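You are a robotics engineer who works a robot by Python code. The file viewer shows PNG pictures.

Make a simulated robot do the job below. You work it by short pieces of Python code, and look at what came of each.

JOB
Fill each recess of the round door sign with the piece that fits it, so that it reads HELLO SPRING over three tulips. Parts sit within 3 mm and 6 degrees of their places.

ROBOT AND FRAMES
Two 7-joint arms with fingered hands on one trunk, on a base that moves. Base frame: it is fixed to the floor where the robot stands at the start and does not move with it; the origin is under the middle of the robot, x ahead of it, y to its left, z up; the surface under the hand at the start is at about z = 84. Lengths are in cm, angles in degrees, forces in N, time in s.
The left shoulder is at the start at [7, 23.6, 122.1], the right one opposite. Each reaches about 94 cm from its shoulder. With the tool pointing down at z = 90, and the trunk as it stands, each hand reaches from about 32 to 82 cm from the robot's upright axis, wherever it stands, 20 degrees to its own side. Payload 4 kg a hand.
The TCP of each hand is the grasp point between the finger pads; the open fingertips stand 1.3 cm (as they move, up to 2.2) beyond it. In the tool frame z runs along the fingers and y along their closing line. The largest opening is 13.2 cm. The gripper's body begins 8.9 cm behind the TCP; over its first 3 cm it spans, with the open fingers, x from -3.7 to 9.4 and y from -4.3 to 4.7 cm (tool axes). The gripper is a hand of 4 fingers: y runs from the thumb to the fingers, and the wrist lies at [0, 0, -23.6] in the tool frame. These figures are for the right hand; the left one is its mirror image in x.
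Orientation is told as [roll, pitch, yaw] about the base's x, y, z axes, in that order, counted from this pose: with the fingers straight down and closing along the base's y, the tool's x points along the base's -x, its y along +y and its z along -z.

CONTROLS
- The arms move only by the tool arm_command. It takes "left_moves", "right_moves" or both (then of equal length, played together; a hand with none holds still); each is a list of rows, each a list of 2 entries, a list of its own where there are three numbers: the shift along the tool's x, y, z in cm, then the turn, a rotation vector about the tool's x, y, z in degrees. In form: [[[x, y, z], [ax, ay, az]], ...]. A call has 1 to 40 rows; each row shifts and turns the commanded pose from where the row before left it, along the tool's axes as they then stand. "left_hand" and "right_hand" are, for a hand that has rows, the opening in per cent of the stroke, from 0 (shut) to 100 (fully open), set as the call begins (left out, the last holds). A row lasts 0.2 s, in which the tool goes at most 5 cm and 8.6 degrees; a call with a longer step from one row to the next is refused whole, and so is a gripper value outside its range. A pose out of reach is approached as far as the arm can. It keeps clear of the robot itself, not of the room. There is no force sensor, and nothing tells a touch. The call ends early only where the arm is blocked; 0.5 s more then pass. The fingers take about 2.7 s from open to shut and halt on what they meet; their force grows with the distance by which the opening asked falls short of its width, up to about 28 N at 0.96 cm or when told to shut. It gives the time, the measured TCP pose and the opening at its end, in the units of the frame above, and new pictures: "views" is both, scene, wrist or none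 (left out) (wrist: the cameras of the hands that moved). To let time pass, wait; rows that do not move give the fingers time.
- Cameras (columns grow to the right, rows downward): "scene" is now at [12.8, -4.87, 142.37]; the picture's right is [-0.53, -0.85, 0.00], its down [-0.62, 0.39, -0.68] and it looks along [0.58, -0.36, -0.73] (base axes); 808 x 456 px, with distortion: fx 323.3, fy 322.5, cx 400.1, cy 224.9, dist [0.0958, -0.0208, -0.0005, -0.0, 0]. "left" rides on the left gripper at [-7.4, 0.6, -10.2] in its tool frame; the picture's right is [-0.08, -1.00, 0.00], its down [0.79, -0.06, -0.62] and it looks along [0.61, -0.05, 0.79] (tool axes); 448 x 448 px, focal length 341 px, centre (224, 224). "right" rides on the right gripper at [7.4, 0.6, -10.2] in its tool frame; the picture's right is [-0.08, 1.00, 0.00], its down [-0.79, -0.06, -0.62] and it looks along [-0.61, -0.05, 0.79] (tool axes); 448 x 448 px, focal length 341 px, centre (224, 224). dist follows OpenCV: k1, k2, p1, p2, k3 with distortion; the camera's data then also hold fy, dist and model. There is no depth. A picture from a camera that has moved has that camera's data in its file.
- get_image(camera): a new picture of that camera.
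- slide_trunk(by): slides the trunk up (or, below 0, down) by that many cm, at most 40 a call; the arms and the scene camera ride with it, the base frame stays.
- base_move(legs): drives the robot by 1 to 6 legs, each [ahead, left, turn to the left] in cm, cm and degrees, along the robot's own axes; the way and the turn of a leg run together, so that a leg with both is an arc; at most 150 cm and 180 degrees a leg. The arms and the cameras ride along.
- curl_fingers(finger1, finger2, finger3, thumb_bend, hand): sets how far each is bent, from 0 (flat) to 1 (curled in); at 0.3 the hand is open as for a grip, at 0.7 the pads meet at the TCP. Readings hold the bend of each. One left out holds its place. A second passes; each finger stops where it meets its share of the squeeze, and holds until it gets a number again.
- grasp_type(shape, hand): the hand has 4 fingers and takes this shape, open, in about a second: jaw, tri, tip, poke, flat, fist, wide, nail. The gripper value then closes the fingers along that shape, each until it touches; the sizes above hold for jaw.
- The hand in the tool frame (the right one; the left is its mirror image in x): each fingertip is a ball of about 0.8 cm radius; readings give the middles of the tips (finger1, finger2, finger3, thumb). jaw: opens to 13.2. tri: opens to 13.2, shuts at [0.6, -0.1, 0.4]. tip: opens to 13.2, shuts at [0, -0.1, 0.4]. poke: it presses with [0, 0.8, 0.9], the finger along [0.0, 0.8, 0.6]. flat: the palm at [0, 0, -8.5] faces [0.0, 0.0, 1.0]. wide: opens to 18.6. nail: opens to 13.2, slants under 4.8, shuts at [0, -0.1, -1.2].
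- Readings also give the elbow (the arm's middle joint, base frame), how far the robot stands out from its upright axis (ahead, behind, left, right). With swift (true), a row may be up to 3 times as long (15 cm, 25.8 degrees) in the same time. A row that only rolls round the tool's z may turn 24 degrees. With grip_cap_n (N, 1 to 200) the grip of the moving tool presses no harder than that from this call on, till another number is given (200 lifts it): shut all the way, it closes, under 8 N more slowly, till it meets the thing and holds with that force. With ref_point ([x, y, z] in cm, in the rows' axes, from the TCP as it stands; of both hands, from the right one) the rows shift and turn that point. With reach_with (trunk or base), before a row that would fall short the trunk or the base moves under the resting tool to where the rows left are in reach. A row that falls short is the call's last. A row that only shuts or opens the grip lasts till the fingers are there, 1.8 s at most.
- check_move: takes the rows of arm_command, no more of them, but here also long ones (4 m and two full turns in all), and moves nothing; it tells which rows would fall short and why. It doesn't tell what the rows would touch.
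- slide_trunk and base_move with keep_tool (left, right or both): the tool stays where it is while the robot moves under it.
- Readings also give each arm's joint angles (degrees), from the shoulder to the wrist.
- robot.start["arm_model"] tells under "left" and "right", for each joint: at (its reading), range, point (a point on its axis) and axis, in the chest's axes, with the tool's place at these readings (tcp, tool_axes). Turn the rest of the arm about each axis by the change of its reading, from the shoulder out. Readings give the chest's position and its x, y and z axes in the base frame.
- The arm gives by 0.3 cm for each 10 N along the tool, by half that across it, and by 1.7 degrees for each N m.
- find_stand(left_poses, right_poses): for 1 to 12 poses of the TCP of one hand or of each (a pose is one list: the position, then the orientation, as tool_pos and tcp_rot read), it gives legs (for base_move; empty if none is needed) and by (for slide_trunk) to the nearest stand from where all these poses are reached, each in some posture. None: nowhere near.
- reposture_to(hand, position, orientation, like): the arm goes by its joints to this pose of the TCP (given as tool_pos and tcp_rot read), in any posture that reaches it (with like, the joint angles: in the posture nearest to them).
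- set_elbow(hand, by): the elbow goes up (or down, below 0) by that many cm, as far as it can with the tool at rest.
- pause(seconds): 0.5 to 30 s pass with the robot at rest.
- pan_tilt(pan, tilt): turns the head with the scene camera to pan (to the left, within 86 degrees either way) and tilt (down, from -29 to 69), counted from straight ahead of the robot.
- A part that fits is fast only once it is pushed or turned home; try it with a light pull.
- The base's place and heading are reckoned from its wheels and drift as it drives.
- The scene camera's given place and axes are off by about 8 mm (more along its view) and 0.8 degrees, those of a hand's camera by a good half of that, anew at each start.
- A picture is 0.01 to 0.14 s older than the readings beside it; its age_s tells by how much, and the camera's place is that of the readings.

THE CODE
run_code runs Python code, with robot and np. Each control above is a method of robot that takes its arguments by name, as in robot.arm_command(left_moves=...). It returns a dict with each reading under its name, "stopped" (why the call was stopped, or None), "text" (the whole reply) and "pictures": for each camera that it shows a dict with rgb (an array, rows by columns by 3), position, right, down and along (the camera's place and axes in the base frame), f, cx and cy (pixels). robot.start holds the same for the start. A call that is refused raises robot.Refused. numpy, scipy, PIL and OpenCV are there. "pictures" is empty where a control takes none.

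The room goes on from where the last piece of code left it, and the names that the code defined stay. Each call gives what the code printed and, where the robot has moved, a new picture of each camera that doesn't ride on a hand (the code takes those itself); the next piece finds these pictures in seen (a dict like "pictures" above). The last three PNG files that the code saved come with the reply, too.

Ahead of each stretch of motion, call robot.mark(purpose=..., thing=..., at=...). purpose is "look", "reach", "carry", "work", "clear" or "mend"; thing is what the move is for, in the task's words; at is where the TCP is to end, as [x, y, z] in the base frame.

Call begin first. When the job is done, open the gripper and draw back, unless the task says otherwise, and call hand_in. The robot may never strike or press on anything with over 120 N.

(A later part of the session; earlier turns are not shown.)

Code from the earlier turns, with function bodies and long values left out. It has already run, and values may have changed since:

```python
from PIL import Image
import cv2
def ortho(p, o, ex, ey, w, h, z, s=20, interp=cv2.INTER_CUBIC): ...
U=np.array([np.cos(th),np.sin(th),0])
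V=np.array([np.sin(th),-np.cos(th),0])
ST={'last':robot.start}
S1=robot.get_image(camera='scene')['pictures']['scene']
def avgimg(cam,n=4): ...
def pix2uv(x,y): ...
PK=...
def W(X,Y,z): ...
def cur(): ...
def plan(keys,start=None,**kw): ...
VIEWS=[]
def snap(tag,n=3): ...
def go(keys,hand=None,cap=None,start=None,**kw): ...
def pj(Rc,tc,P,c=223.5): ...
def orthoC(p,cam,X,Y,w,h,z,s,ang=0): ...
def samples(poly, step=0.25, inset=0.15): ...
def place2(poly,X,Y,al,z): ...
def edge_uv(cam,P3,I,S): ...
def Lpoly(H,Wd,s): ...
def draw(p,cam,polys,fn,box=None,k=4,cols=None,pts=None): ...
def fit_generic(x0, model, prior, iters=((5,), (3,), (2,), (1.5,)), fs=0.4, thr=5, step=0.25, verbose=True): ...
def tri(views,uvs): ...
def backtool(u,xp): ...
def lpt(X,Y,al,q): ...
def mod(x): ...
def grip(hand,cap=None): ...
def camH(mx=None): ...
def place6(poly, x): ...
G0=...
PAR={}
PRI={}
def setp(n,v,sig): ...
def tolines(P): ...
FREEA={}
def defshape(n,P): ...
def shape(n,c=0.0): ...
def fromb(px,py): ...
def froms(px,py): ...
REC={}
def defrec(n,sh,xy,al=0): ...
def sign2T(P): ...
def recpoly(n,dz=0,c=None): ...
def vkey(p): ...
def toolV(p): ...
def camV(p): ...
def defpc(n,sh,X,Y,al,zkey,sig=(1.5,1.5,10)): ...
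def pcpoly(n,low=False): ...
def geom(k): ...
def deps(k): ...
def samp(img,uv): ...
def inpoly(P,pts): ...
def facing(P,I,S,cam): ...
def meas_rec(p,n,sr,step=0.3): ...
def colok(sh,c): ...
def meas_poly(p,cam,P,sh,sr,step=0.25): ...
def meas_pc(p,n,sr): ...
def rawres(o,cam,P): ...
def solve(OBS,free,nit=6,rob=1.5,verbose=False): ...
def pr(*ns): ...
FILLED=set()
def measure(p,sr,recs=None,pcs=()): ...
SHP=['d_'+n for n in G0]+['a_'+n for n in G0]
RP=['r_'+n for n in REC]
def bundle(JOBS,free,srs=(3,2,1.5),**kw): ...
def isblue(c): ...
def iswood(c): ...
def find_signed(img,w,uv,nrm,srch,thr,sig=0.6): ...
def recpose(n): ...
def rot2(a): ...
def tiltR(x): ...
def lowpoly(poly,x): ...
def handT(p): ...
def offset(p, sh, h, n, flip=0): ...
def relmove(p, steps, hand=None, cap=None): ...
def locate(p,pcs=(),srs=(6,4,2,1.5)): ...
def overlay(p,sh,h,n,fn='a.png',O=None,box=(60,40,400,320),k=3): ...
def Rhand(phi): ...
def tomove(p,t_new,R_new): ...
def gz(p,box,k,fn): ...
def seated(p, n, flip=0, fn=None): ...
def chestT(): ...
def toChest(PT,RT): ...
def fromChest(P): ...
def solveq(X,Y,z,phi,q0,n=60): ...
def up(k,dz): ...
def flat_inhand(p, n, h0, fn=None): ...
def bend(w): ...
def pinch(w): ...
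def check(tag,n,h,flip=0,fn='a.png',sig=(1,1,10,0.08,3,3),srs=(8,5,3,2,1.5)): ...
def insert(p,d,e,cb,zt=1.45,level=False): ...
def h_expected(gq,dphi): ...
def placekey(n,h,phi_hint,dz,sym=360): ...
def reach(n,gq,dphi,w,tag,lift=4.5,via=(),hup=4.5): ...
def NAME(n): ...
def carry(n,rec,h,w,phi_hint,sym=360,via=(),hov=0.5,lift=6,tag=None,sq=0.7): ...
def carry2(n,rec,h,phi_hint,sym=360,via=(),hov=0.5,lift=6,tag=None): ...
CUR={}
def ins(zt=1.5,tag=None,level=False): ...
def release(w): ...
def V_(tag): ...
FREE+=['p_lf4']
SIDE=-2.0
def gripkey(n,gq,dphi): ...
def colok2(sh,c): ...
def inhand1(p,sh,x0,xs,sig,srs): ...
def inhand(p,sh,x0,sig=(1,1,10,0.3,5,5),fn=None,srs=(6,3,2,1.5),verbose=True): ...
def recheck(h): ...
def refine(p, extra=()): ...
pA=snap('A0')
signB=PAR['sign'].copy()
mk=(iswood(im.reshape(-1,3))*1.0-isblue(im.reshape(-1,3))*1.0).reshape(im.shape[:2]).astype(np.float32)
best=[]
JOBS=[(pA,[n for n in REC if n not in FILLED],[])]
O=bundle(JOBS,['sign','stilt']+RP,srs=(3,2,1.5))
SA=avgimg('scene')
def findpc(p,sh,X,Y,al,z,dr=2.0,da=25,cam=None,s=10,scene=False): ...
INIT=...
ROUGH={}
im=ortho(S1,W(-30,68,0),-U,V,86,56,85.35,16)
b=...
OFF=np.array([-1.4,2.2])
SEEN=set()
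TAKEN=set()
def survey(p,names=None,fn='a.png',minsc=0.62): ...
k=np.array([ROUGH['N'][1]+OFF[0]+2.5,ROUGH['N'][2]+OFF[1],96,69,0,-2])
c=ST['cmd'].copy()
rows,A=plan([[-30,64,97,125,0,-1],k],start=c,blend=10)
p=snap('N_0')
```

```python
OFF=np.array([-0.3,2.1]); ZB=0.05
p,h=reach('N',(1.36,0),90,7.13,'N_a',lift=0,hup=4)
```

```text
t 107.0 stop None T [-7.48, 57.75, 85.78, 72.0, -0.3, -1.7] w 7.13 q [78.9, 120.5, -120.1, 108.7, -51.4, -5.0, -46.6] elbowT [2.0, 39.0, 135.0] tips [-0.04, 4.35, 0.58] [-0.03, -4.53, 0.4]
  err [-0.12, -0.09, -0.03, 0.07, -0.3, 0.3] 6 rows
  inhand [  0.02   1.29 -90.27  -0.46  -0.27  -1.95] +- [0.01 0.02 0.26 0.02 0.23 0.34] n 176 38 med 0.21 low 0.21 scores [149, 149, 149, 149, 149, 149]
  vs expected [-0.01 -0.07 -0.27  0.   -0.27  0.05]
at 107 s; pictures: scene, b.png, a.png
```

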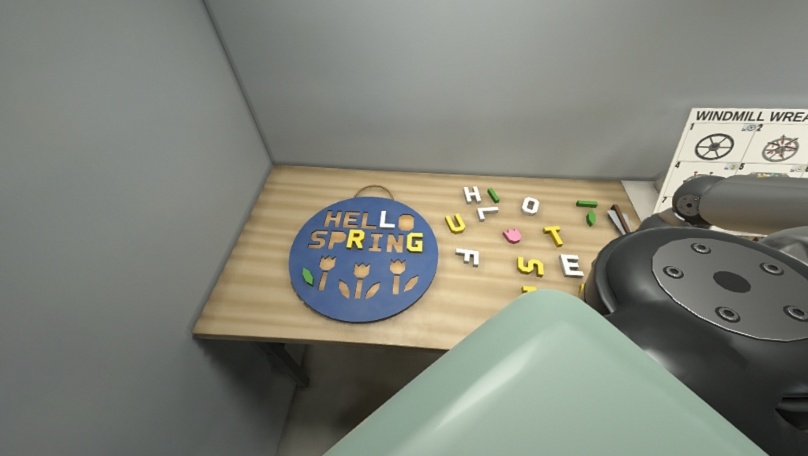

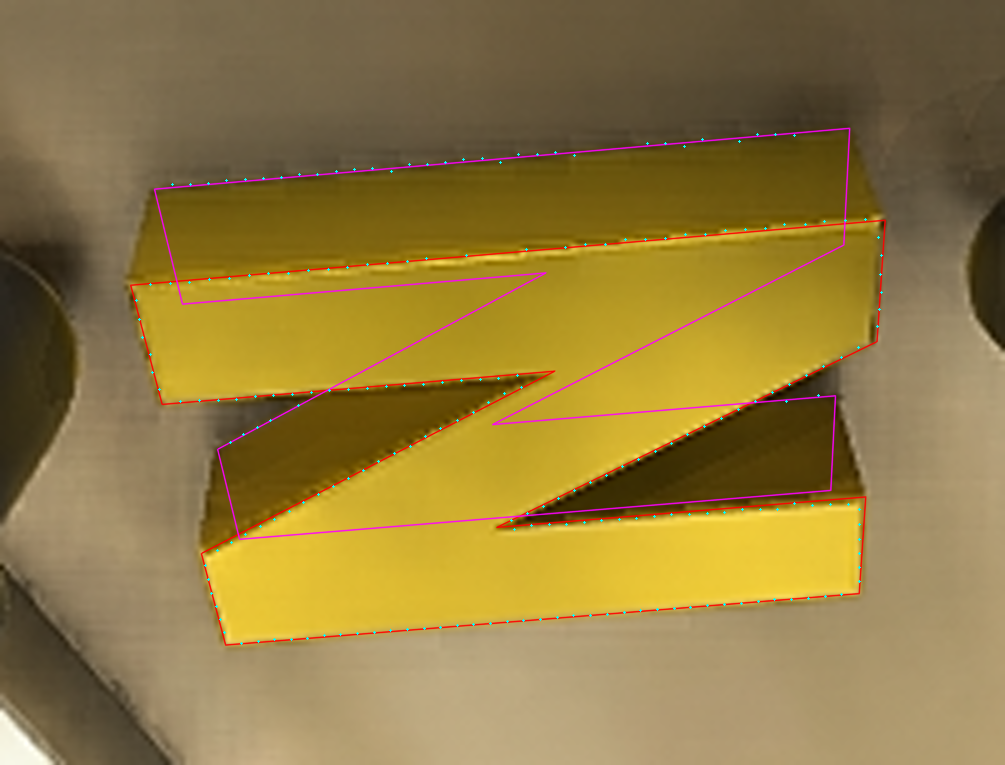

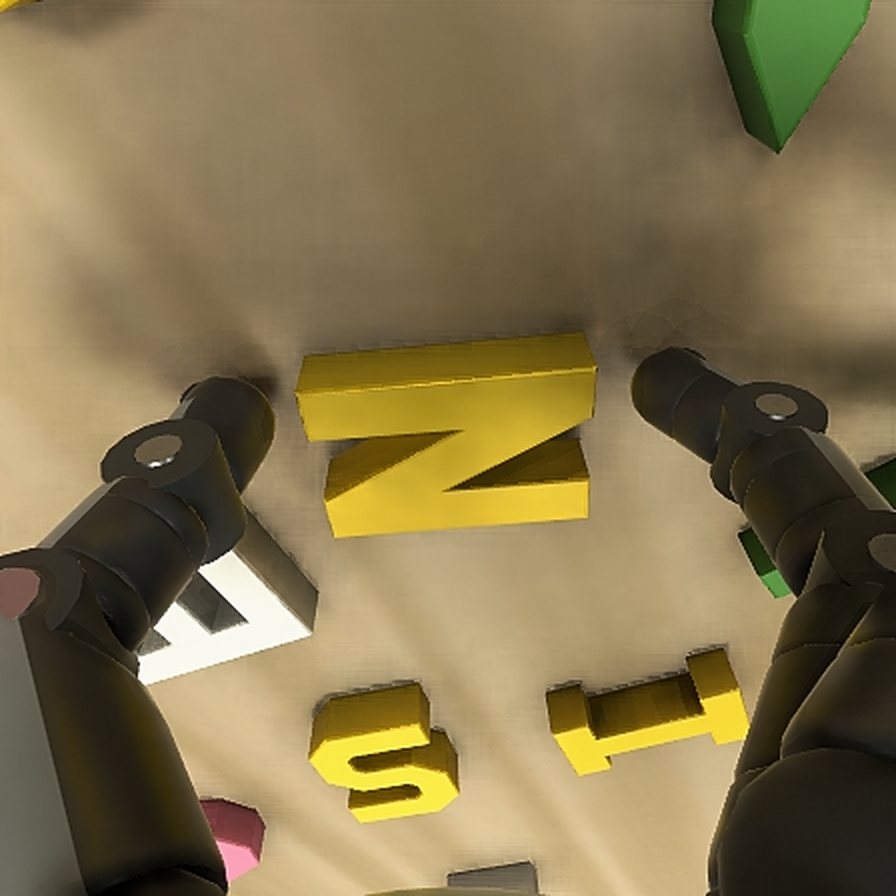

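```python
setp('prot',[0.96],0.04)
def seatpoly(n):
    q=PAR['q_'+n]; r_=PAR['r_'+n]; return sign2T(place2(shape(REC[n]),r_[0]+q[0],r_[1]+q[1],r_[2]+q[2],PAR['prot'][0]))
_geom,_deps=geom,deps
def geom(k): return seatpoly(k[1]) if k[0]=='seat' else _geom(k)
def deps(k): return {'sign','stilt','prot','q_'+k[1],'r_'+k[1]} if k[0]=='seat' else _deps(k)
def meas_seat(p,n,sr):
    if 'q_'+n not in PAR: setp('q_'+n,[0,0,0],[.05,.05,.7])
    cam=camV(p); P=seatpoly(n)
    if ((P-cam[1])@cam[0][2]).min()<2: return []
    u=pj(*cam,P)
    if u[:,0].max()<0 or u[:,0].min()>448 or u[:,1].max()<0 or u[:,1].min()>448: return []
    I,S,m,nr=meas_poly(p,cam,P,REC[n],sr,0.3)
    if not len(I): return []
    X,fc=facing(P,I,S,cam); out=[]
    for sel,sd in ((fc<0.03,0.5),(fc>=0.03,0.9)):
        if sel.any(): out.append(dict(p=p,k=('seat',n),I=I[sel],S=S[sel],m=m[sel],n=nr[sel],sd=sd))
    return out
def measure(p,sr,recs=None,pcs=()):
    vkey(p); O=[]
    for n in (recs if recs is not None else [n for n in REC if n not in FILLED]): O+=meas_rec(p,n,sr)
    for n in pcs: O+=meas_seat(p,n[1:],min(sr,4)) if n[0]=='#' else meas_pc(p,n,sr)
    return O
def SEATS(): return ['#'+n for n in sorted(FILLED)]
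def locate(p,pcs=(),srs=(6,4,2,1.5)):
    O=bundle([(p,None,SEATS())],[],srs=srs); pr(p['key']); return O
def refine(p):
    JOBS.append((p,[n for n in REC if n not in FILLED],SEATS()))
    for n in FILLED:
        if 'q_'+n not in PAR: setp('q_'+n,[0,0,0],[.05,.05,.7])
    return bundle(JOBS,['sign','stilt','zA','prot']+['p_'+n for n in SEEN]+RP+['q_'+n for n in FILLED],srs=(2,))
JOBS[0]=(pA,JOBS[0][1],SEATS())
for n in FILLED: setp('q_'+n,[0,0,0],[.05,.05,.7])
bundle(JOBS[:1],['q_'+n for n in FILLED],srs=(3,2)); pr(*['q_'+n for n in FILLED])
TAKEN.add('N')
carry('N','N',h,5.77,91,via=[[-30,65,92,80,0,-2]])
```

```text
n 456 med 0.07 in.7 1.0
   q_G [ 0.048 -0.017  0.272] +- [0.013 0.017 0.418]
   q_F1 [0. 0. 0.] +- [0.05 0.05 0.7 ]
   q_L2 [0. 0. 0.] +- [0.05 0.05 0.7 ]
   q_R [-0.056  0.025 -0.1  ] +- [0.021 0.019 0.425]
pinch t 108.3 [0.0, 0.53, 0.0, 0.53] gap 5.47 [-0.01  3.59  0.51] [-0.04 -3.64  0.28]
  inhand [ -0.14   1.39 -90.5   -0.47  -1.36  -2.3 ] +- [0.01 0.02 0.34 0.03 0.29 0.45] n 160 18 med 0.17 low 0.01 scores [122, 121, 123, 122, 122, 122]
place [-53.02  69.66  87.67  91.91  -1.36  -2.3 ] 0.0
t 112.8 stop None T [-53.09, 69.47, 87.78, 92.0, -1.4, -1.9] w 12.74 q [79.0, 54.1, -101.2, 92.5, -69.2, -5.2, -13.4] elbowT [-27.0, 64.0, 129.0] tips [0.03, 3.53, 0.48] [-0.04, -3.64, 0.28]
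  err [-0.07, -0.18, 0.11, 0.09, -0.04, 0.4] 17 rows
  n 782 med 0.1 in.7 0.96
   v_N_d [-0.04   0.08  -0.077  0.031  0.017 -0.019] +- [0.005 0.004 0.008 0.028 0.024 0.017]
  inhand [ -0.06   1.37 -90.74  -0.48  -2.    -2.52] +- [0.02 0.02 0.4  0.03 0.29 0.53] n 131 32 med 0.16 low -0.01 scores [134, 134, 134, 134, 134, 134]
  OFFSET [-0.132  0.024  0.536] rot [ 0.66 -0.59 -0.15] tcp over sign 2.4 idle [0.0, 0.0]
at 113 s; pictures: scene, b.png, a.png
```

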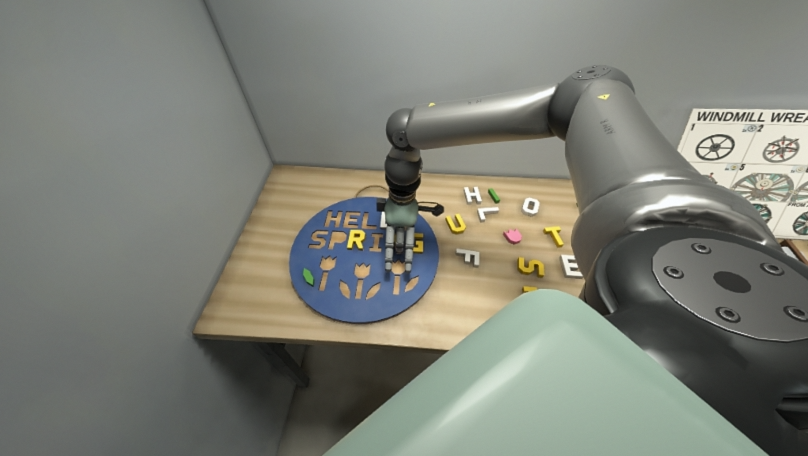

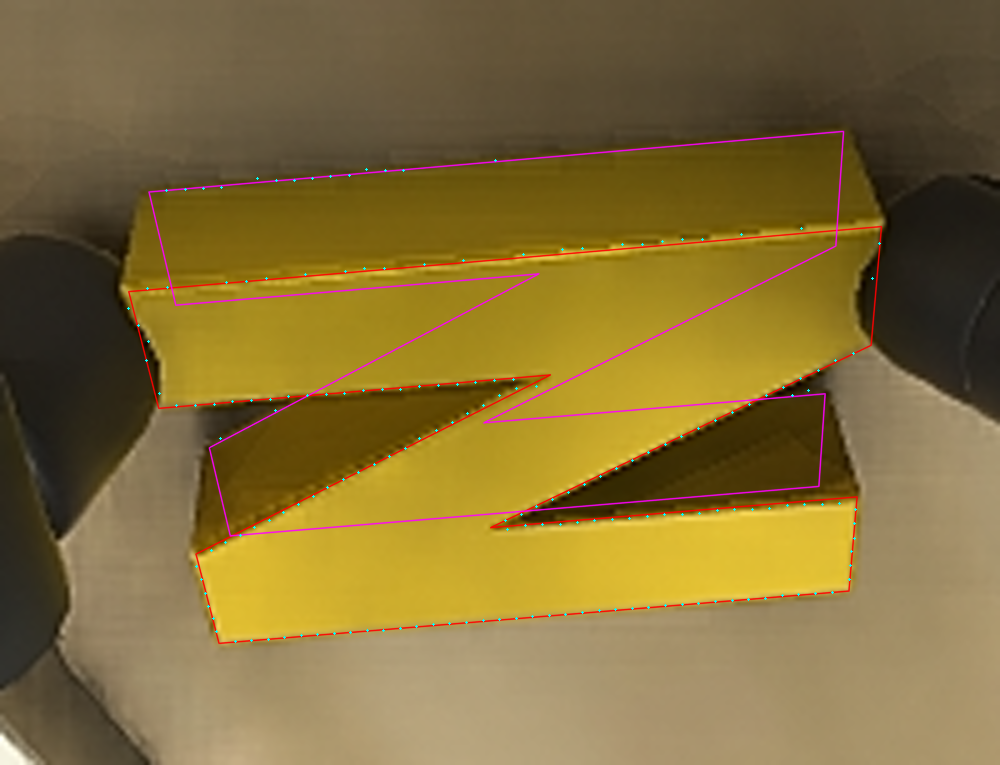

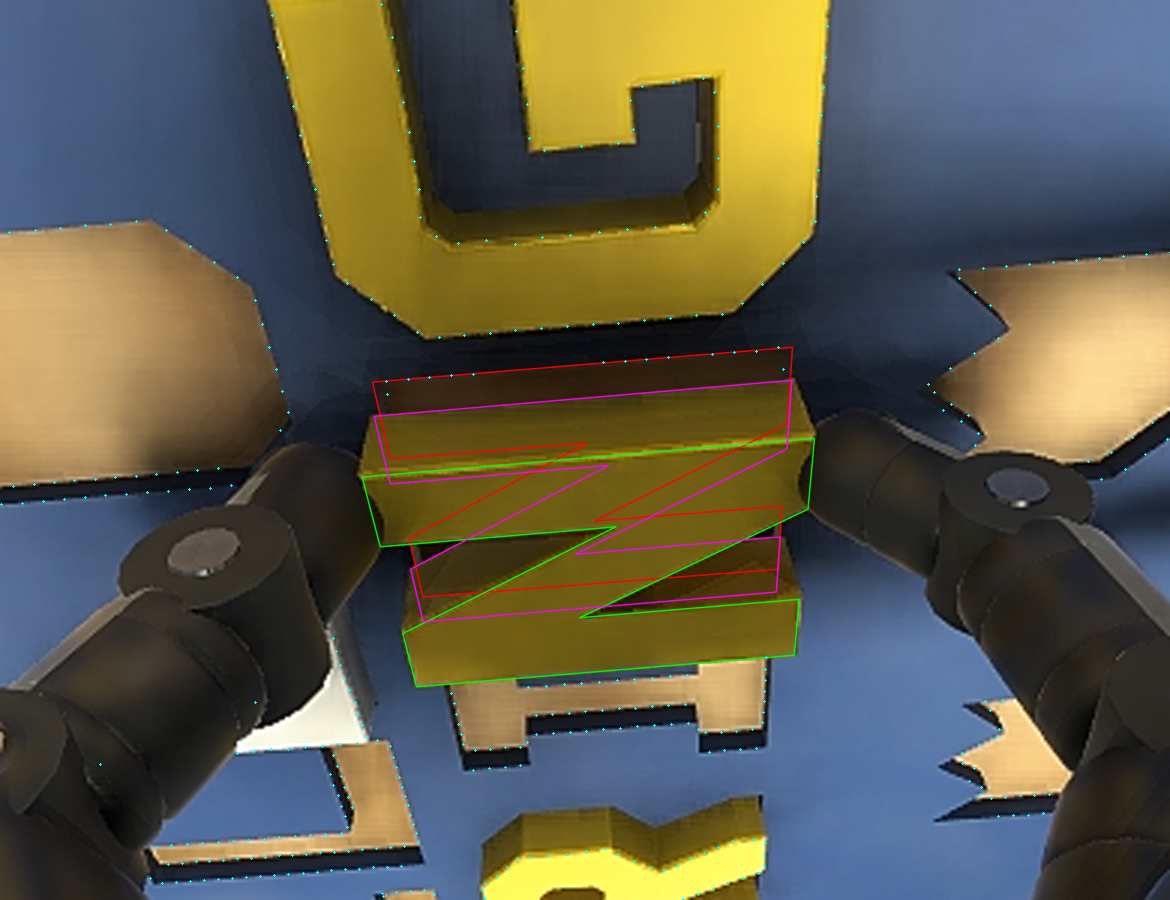

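```python
refine(CUR['p']); pr('sign','prot'); recheck(CUR['h'])
ins(1.65)
```

```text
n 1886 med 0.09 in.7 0.98
   sign [-61.951  66.114   1.444  85.343] +- [0.056 0.056 0.094 0.05 ]
   prot [0.983] +- [0.013]
  OFFSET [-0.131  0.024  0.539] rot [ 0.64 -0.61 -0.15]
t 113.7 stop None T [-52.86, 69.6, 87.3, 92.0, -1.4, -1.9] w 12.7 q [78.3, 54.0, -101.3, 91.8, -68.4, -5.4, -14.0] elbowT [-27.0, 64.0, 129.0] tips [0.03, 3.53, 0.48] [-0.04, -3.64, 0.28]
  err [0.03, -0.03, 0.38, -0.06, -0.03, 0.4]
  n 667 med 0.1 in.7 0.97
   v_N_e44 [-0.094 -0.043 -0.17  -0.009 -0.007  0.   ] +- [0.006 0.004 0.008 0.028 0.024 0.017]
  inhand [ -0.09   1.34 -90.76  -0.39  -1.23  -2.51] +- [0.01 0.02 0.38 0.03 0.28 0.52] n 146 44 med 0.19 low 0.01 scores [157, 157, 157, 157, 157, 157]
  OFFSET [0.098 0.009 0.007] rot [ 0.6   0.12 -0.21] tcp over sign 1.78 idle [0.0, 0.0]
  hand moved [ 0.216  0.009 -0.625] asked [ 0.131 -0.024] in-hand change [-0.03 -0.03 -0.02  0.09  0.77  0.01]
at 114 s; pictures: scene, a.png
```

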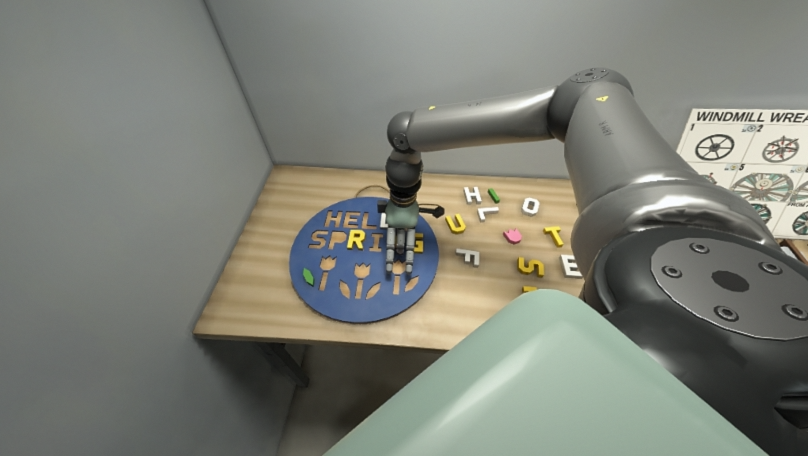

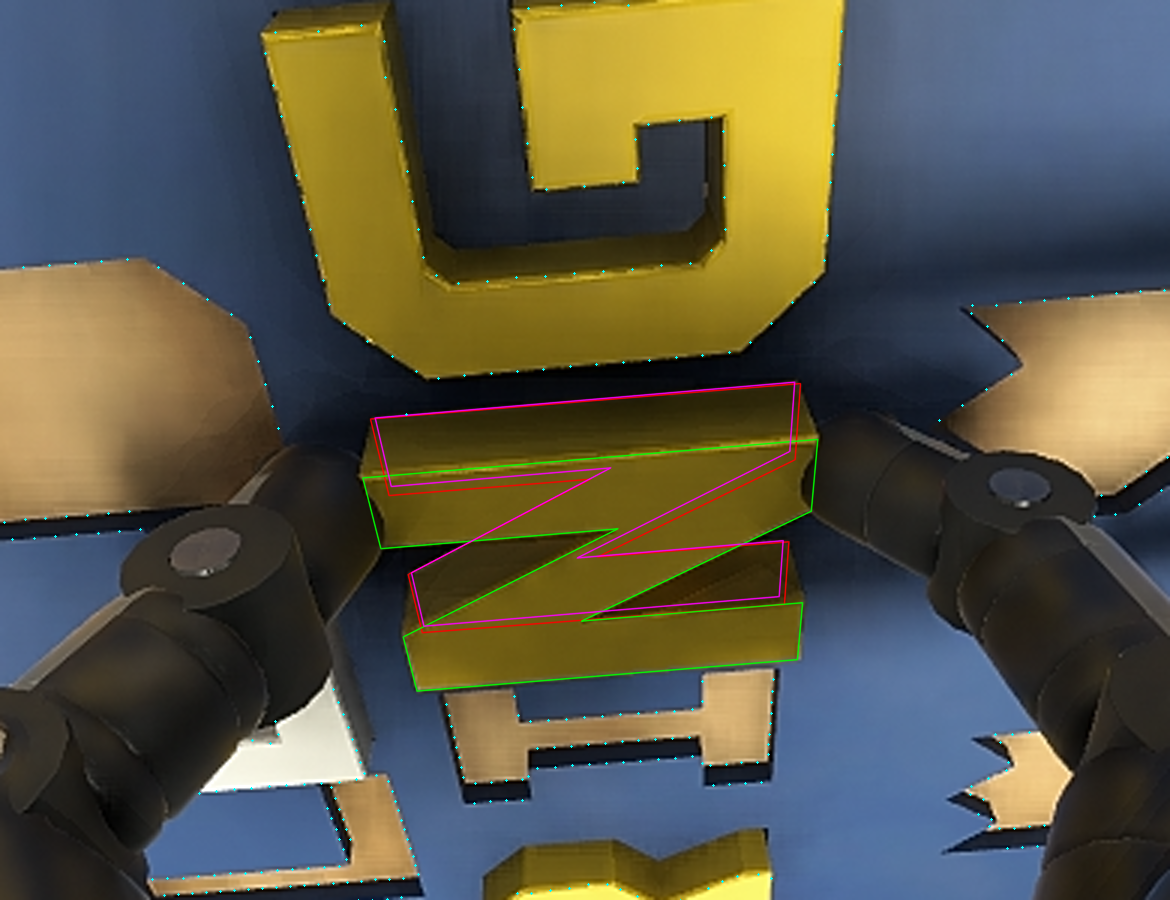

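```python
GAIN=0.65
def insert(p,d,e,cb,zt=1.45,level=False):
    dz=PAR['sign'][3]+zt-handT(p)[1][2]; rot=[-e[0]*level,-e[1]*level,-e[2] if abs(e[2])>0.2 else 0]
    z1=-max(0,d[2]-0.2); a=-d[:2]*np.maximum(GAIN,1-0.08/max(np.linalg.norm(d[:2]),1e-6))
    return relmove(p,[([a[0],a[1],z1*0.6],rot,cb),([a[0],a[1],(z1+dz)/2],rot,cb),([a[0],a[1],dz],rot,cb)])
def nudge(dx,dy,dz=0,dyaw=0):
    C=CUR; t0=handT(C['p'])[1]
    relmove(C['p'],[([dx,dy,dz],[0,0,dyaw],C['cb'])])
    p,h,d,e,cb=check(C['n']+'_n%d'%len(VIEWS),C['rec'],C['h'],C['flip'])
    print('  hand moved',(handT(p)[1]-t0).round(3),'in-hand change',(h-C['h']).round(2))
    CUR.update(p=p,h=h,d=d,e=e,cb=cb)
nudge(-0.11,0,0)
```

```text
t 114.4 stop None T [-53.12, 69.54, 87.02, 92.0, -1.3, -1.9] w 12.75 q [78.1, 53.7, -101.3, 91.8, -68.3, -5.6, -13.8] elbowT [-27.0, 64.0, 129.0] tips [-0.01, 3.57, 0.45] [-0.04, -3.64, 0.28]
  err [-0.11, -0.09, 0.1, -0.06, 0.07, 0.4]
  n 693 med 0.1 in.7 0.96
   v_N_n45 [-0.038 -0.03  -0.035 -0.008  0.001 -0.016] +- [0.006 0.004 0.008 0.028 0.024 0.017]
  inhand [ -0.08   1.34 -90.65  -0.42  -1.87  -2.37] +- [0.02 0.02 0.39 0.03 0.28 0.52] n 149 44 med 0.15 low -0.03 scores [156, 157, 156, 157, 156, 156]
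  OFFSET [-0.058 -0.012 -0.207] rot [ 0.53 -0.55 -0.08] tcp over sign 1.6 idle [0.0, 0.0]
  hand moved [-0.166 -0.021 -0.178] in-hand change [ 0.    0.01  0.11 -0.04 -0.65  0.14]
at 114 s; pictures: scene, a.png
```

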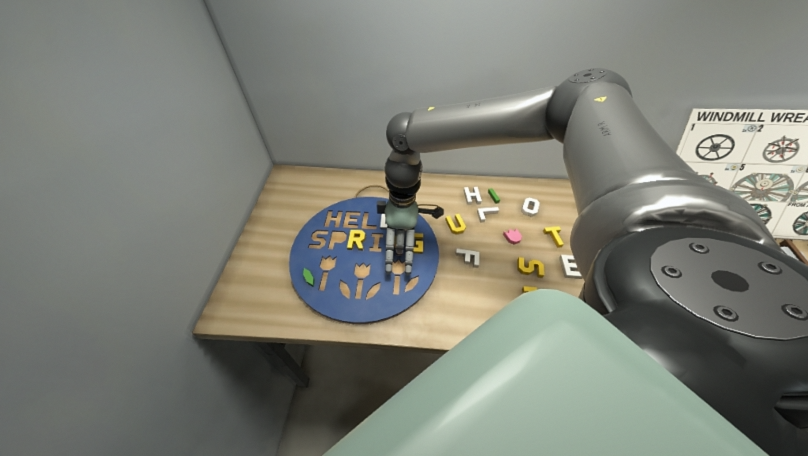

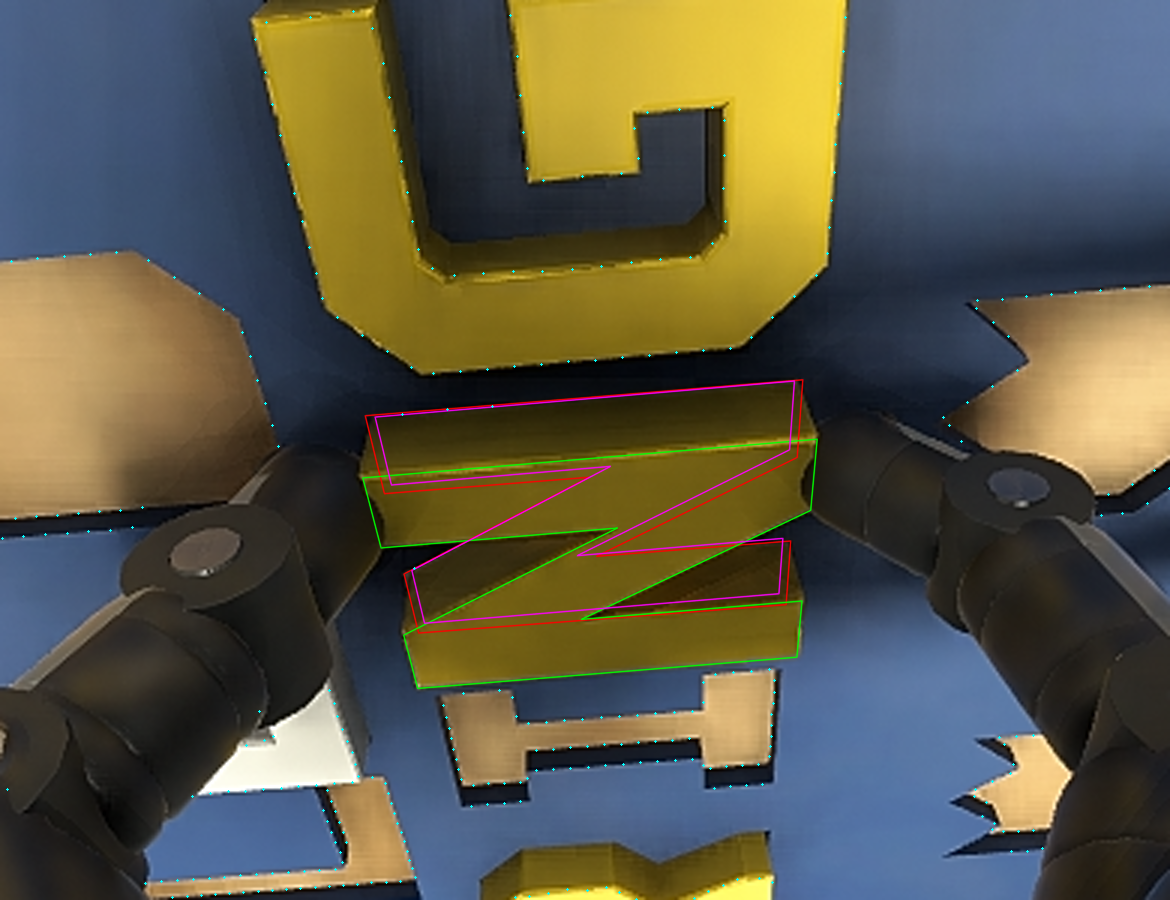

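```python
def view_over(n,gq,dphi,w,back=2.5,hv=10,via=(),lift=4.5):
    if n in SEEN: k=gripkey(n,gq,dphi)
    else:
        X,Y,al=ROUGH[n][1]+OFF[0],ROUGH[n][2]+OFF[1],ROUGH[n][3]; g=np.array([X,Y])+rot2(al)@np.array(gq,float); k=np.array([g[0],g[1],85.8,al+dphi,0,SIDE])
    robot.mark(purpose='reach',thing=NAME(n),at=W(*k[:3]).tolist())
    k[:2]-=rot2(k[3])@[0,back]; k[2]+=hv; c=ST['cmd'].copy(); keys=[up(c,lift)]+list(via)+[k]
    rows,A=plan(keys,start=c,blend=4,amax=1.4); t=robot.check_move(right_moves=rows)['text']
    if 'every row' not in t: print(t); return
    go(keys,hand=w/13.2*100,start=c,blend=4,amax=1.4)
    p=snap(n+'_0'); survey(p); return p
if release(5.77+0.5):
    refine(CUR['pf'])
    view_over('L1',(-1.395,-0.15),180,2.5)
```

```text
pinch t 115.7 [0.0, 0.51, 0.0, 0.52] gap 6.12 [-0.01  3.82  0.43] [-0.03 -4.06  0.34]
  n 708 med 0.1 in.7 0.96
   v_N_f46 [-0.04  -0.038 -0.046 -0.02  -0.005 -0.025] +- [0.006 0.004 0.009 0.028 0.025 0.017]
  hand moved [-0.008  0.035  0.04 ]
  seated N dX,dY,dal,dz,rx,ry [ 0.03  0.03  0.37  0.02 -0.    0.3 ] +- [0.02 0.01 0.3  0.03 0.42 0.29] n 177 of 182 med 0.24
  SEATED
  n 2670 med 0.09 in.7 0.98
t 119.0 stop None T [-27.05, 83.88, 95.88, 100.6, -0.1, -1.9] w 2.45 q [89.1, 76.2, -102.7, 71.3, -78.7, 5.0, -64.1] elbowT [-14.0, 60.0, 133.0] tips [-0.02, 1.98, 0.46] [0.06, -2.25, 0.32]
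  err [-0.07, 0.05, 0.06, 0.22, -0.1, 0.1] 11 rows
  find H [  0.6  -33.35  89.1    8.  ] shift -0.5 0.7
  find st1 [  0.76 -27.05  89.55  24.  ] shift -0.4 1.0
  n 3192 med 0.09 in.7 0.98
   zA [85.301] +- [0.045]
   p_st1 [-27.124  89.567  22.562] +- [0.053 0.051 0.343]
   p_L1 [-29.062  82.086 -79.402] +- [0.05  0.043 0.257]
   p_tu1 [-23.319  74.93   26.145] +- [0.046 0.045 0.375]
at 119 s; pictures: scene, b.png, a.png
```

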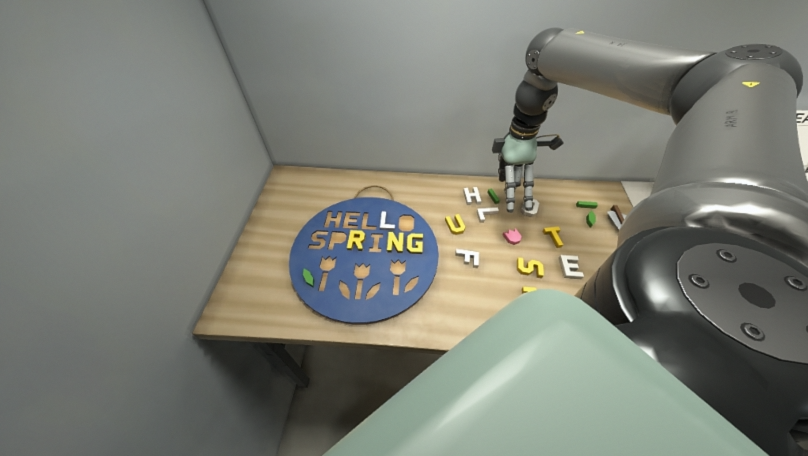

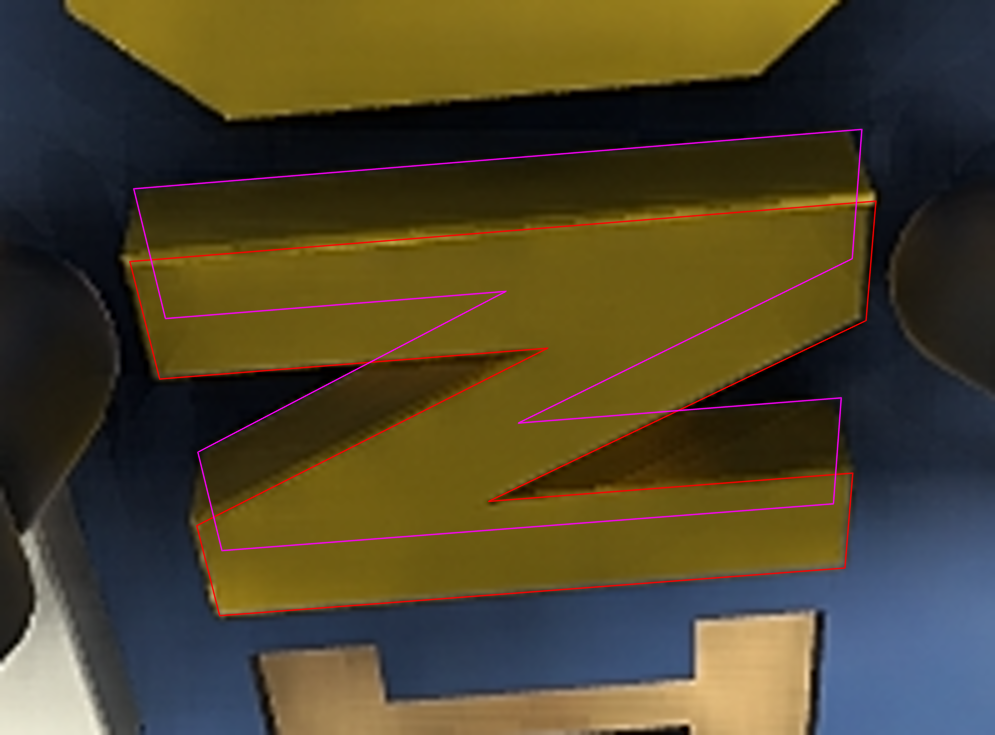

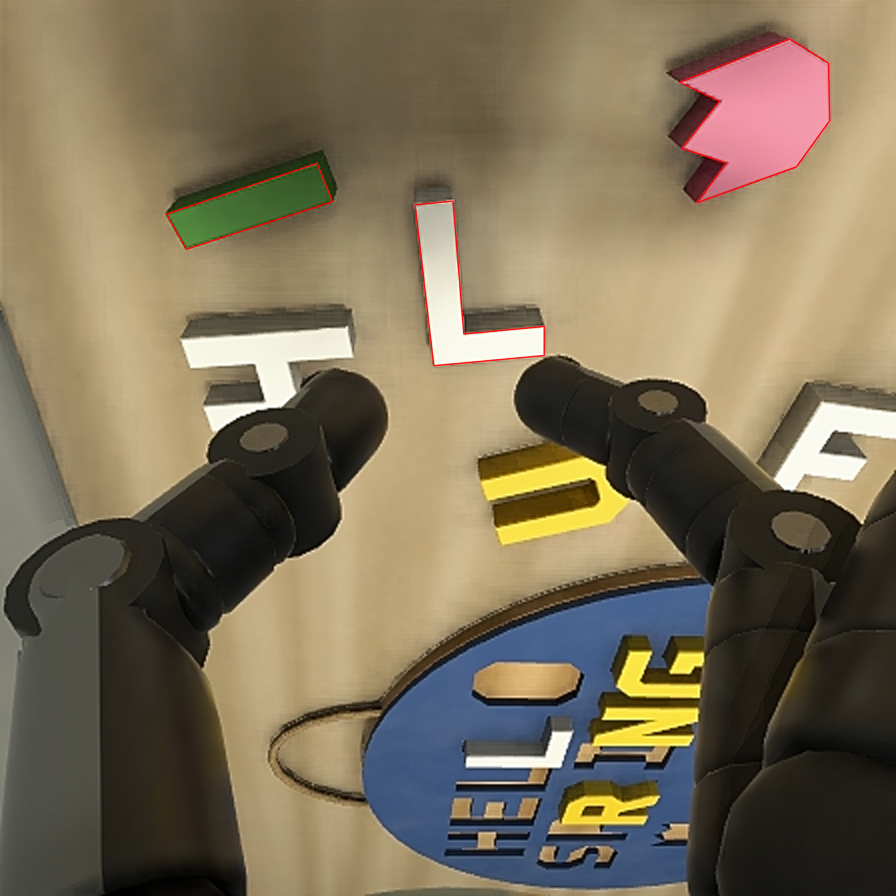

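```python
p=V_('L1_0'); JOBS.pop(); survey(p,minsc=0.55,fn='o.png')
p,h=reach('L1',(-1.395,0.15),180,2.45,'L1_a',lift=0,hup=4)
```

```text
find H [  0.6  -33.35  89.1    8.  ] shift -0.5 0.7
  n 3266 med 0.09 in.7 0.98
   zA [85.301] +- [0.045]
   p_H [-33.397  89.109   9.054] +- [0.054 0.046 0.3  ]
   p_st1 [-27.123  89.567  22.562] +- [0.053 0.051 0.343]
   p_L1 [-29.062  82.086 -79.402] +- [0.05  0.043 0.257]
   p_tu1 [-23.319  74.93   26.145] +- [0.046 0.045 0.375]
t 120.7 stop None T [-29.2, 83.24, 85.92, 100.6, -0.1, -1.9] w 2.45 q [75.9, 69.3, -104.4, 65.8, -64.2, 7.3, -61.0] elbowT [-18.0, 61.0, 130.0] tips [-0.02, 1.98, 0.46] [0.06, -2.25, 0.32]
  err [-0.03, -0.22, 0.11, 0.0, -0.1, 0.1] 6 rows
  inhand [  -1.31   -0.01 -179.85   -0.48   -0.13   -1.79] +- [0.01 0.02 0.17 0.04 0.42 0.38] n 114 13 med 0.24 low -0.32 scores [93, 93, 93, 93, 93, 93]
  vs expected [ 0.05 -0.16  0.15  0.03 -0.13  0.21]
at 121 s; pictures: scene, o.png, b.png, a.png
```

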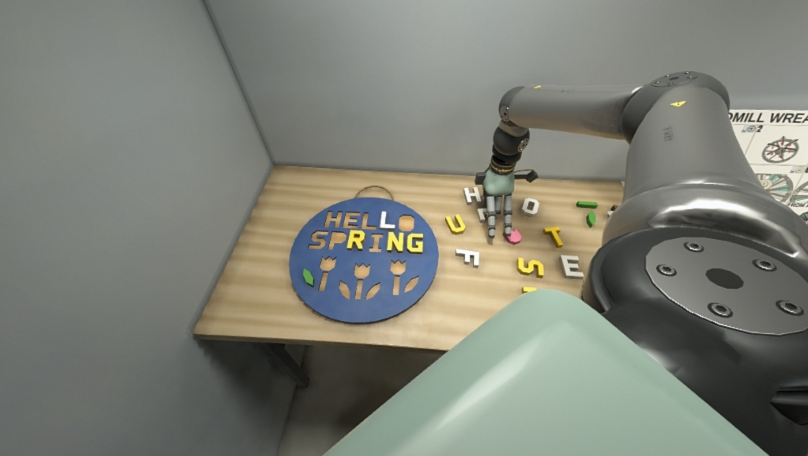

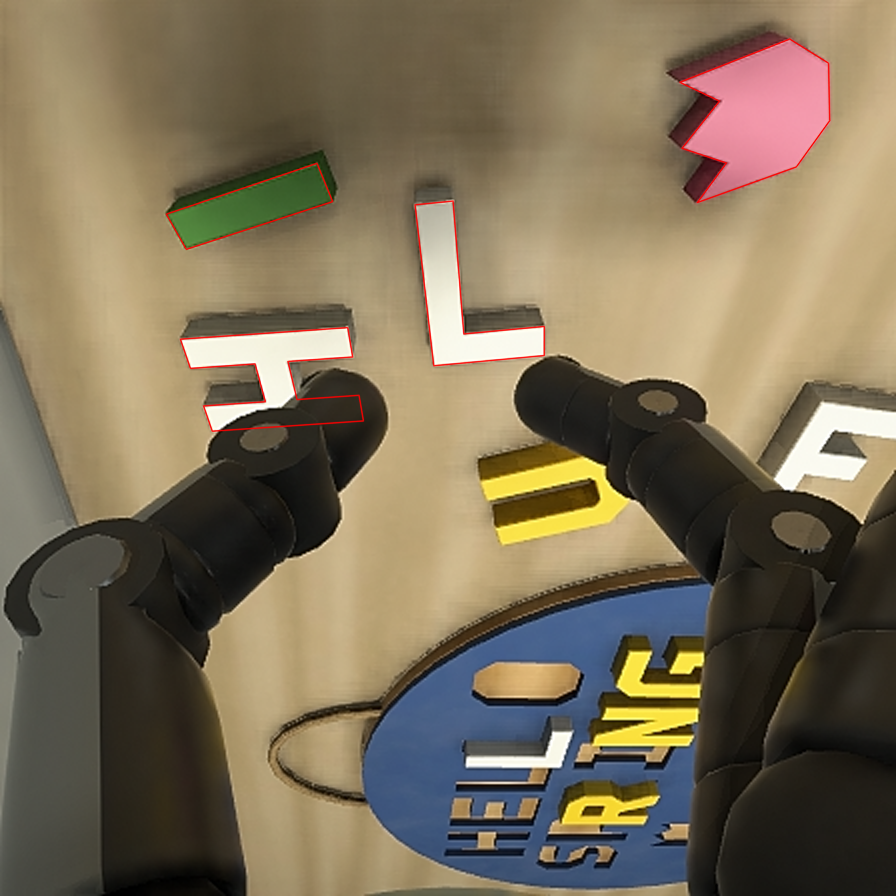

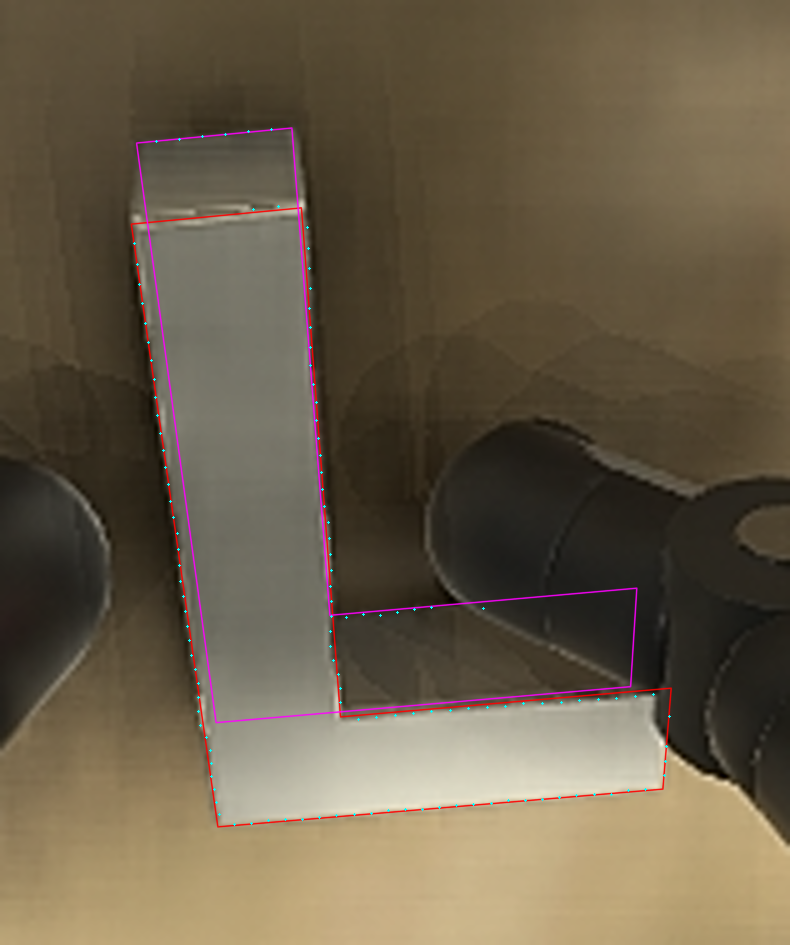

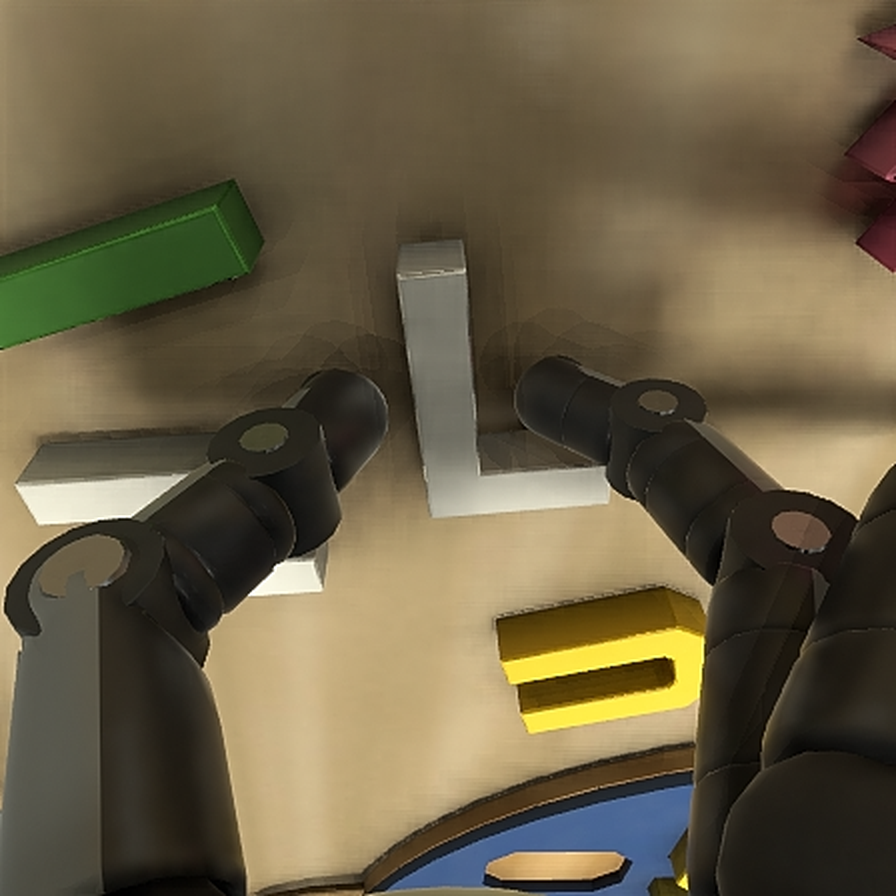

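```python
TAKEN.add('L1')
carry('L1','L1',h,1.17,181)
```

```text
pinch t 122.0 [0.0, 0.67, 0.0, 0.68] gap 0.73 [0.04 1.17 0.57] [ 0.09 -1.32  0.37]
  inhand [  -1.48   -0.02 -179.96   -0.43   -0.79   -1.69] +- [0.01 0.03 0.18 0.05 0.76 0.6 ] n 93 7 med 0.23 low 0.08 scores [72, 56, 35, 72, 72, 72]
place [-63.71  76.39  87.65 181.39  -0.79  -1.69] 0.0
t 126.0 stop None T [-63.77, 76.29, 87.58, 181.6, -0.5, -1.4] w 10.46 q [84.7, 29.4, -112.0, 58.7, -67.8, 8.5, -108.9] elbowT [-42.0, 63.0, 130.0] tips [0.04, 1.17, 0.57] [0.09, -1.32, 0.37]
  err [-0.06, -0.1, -0.07, 0.21, 0.29, 0.29] 16 rows
  n 633 med 0.1 in.7 0.97
   v_L1_d [-0.045 -0.014  0.014 -0.12  -0.073 -0.012] +- [0.005 0.005 0.007 0.023 0.034 0.02 ]
  inhand [  -1.45   -0.06 -180.2    -0.37   -1.66   -3.96] +- [0.01 0.03 0.18 0.05 0.74 0.68] n 88 7 med 0.24 low 0.08 scores [71, 71, 71, 71, 71, 71]
  OFFSET [-0.215 -0.051  0.507] rot [ 0.91  2.54 -0.04] tcp over sign 2.25 idle [0.0, 0.0]
at 126 s; pictures: scene, b.png, a.png
```

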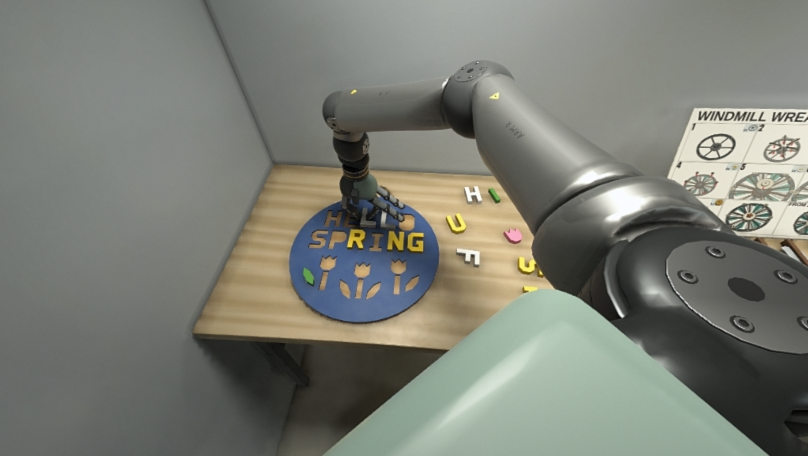

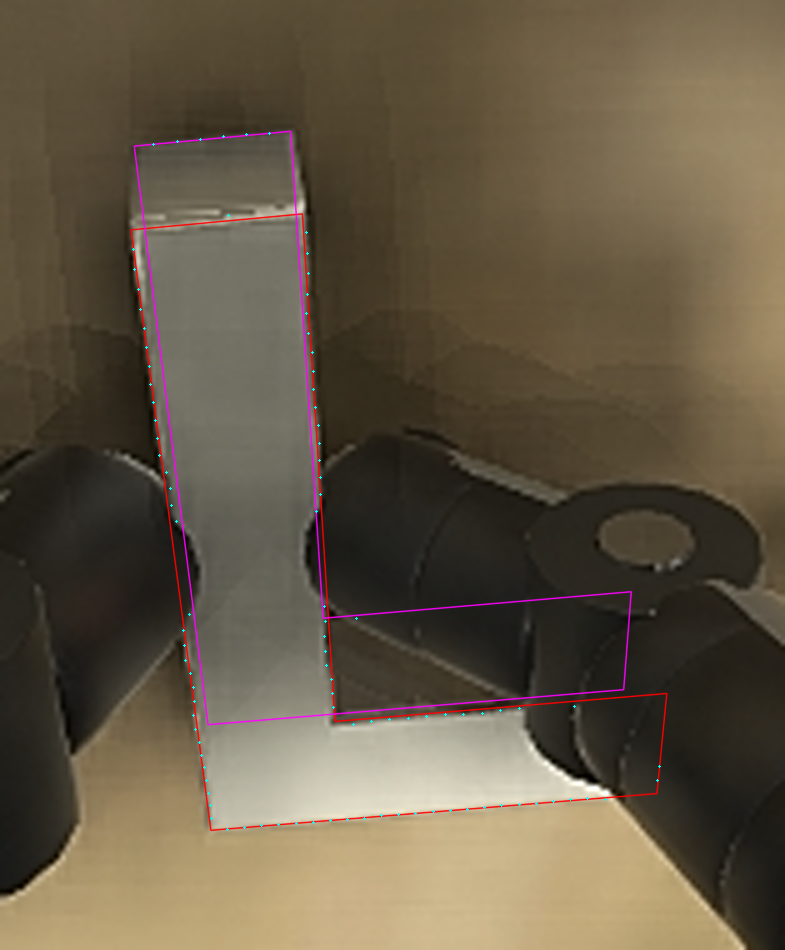

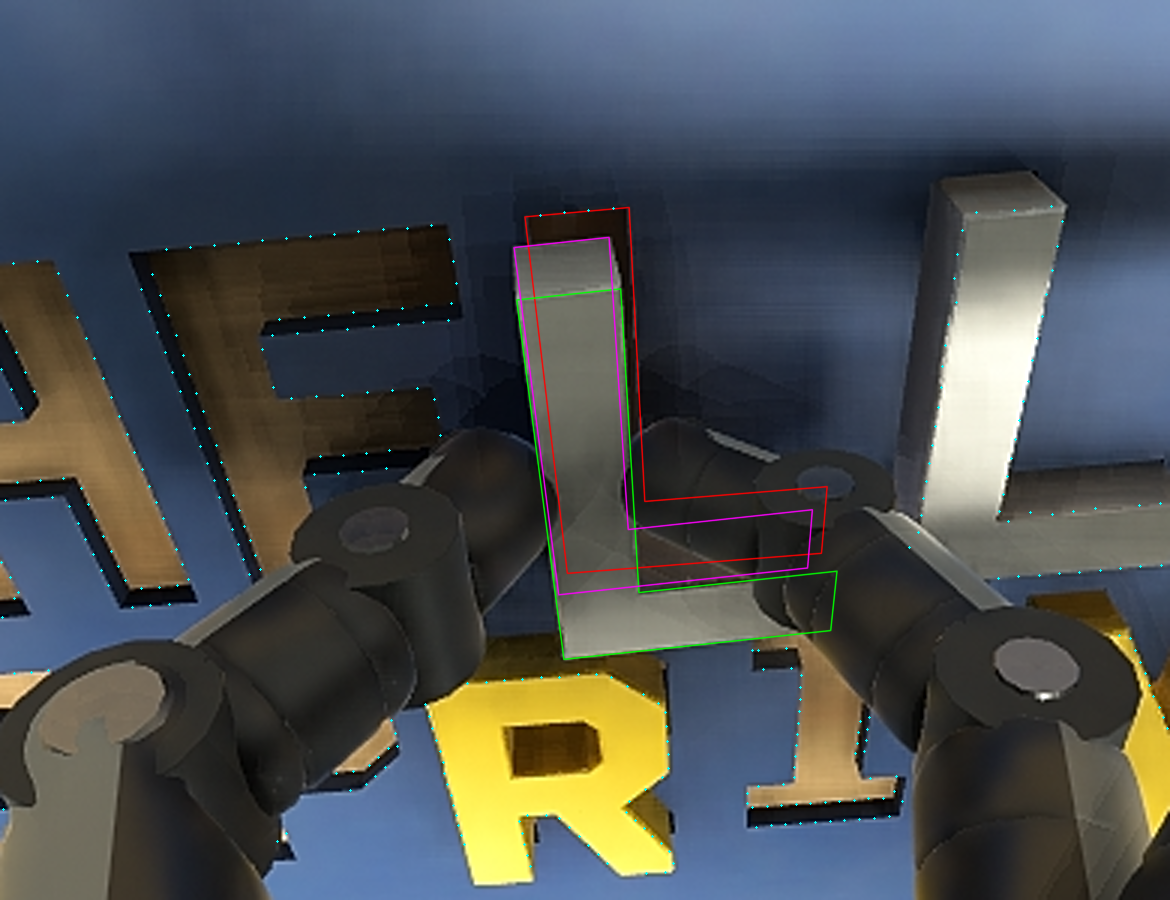

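```python
def insert(p,d,e,cb,zt=1.45,level=False):
    dz=PAR['sign'][3]+zt-handT(p)[1][2]; rot=[-e[0]*level,-e[1]*level,-e[2] if abs(e[2])>0.2 else 0]
    eh=(handT(p)[1]-ST['cmd'][:3])[:2]; a=-d[:2]+np.clip(0.35*eh,-0.07,0.07); print('  hand err',eh.round(3),'ask',a.round(3))
    z1=-max(0,d[2]-0.2)
    return relmove(p,[([a[0],a[1],z1*0.6],rot,cb),([a[0],a[1],(z1+dz)/2],rot,cb),([a[0],a[1],dz],rot,cb)])
ins(1.56)
```

```text
hand err [-0.111 -0.12 ] ask [0.177 0.009]
t 127.0 stop None T [-63.54, 76.33, 86.94, 181.5, -0.5, -1.5] w 10.46 q [84.1, 29.4, -112.2, 58.4, -67.2, 8.4, -109.1] elbowT [-42.0, 63.0, 130.0] tips [0.04, 1.17, 0.57] [0.09, -1.32, 0.37]
  err [-0.0, -0.07, -0.02, 0.11, 0.29, 0.19]
  n 615 med 0.11 in.7 0.96
   v_L1_e51 [-0.02  -0.006  0.009 -0.146  0.053  0.062] +- [0.004 0.005 0.006 0.022 0.034 0.02 ]
  inhand [  -1.45   -0.1  -179.99   -0.33   -2.11   -3.94] +- [0.01 0.03 0.18 0.06 0.75 0.62] n 89 7 med 0.27 low 0.01 scores [63, 63, 63, 63, 63, 63]
  OFFSET [ 0.023  0.055 -0.111] rot [1.38 2.52 0.14] tcp over sign 1.59 idle [0.0, 0.0]
  hand moved [ 0.236  0.049 -0.662] asked [0.215 0.051] in-hand change [-0.   -0.04  0.2   0.04 -0.45  0.02]
at 127 s; pictures: scene, a.png
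```

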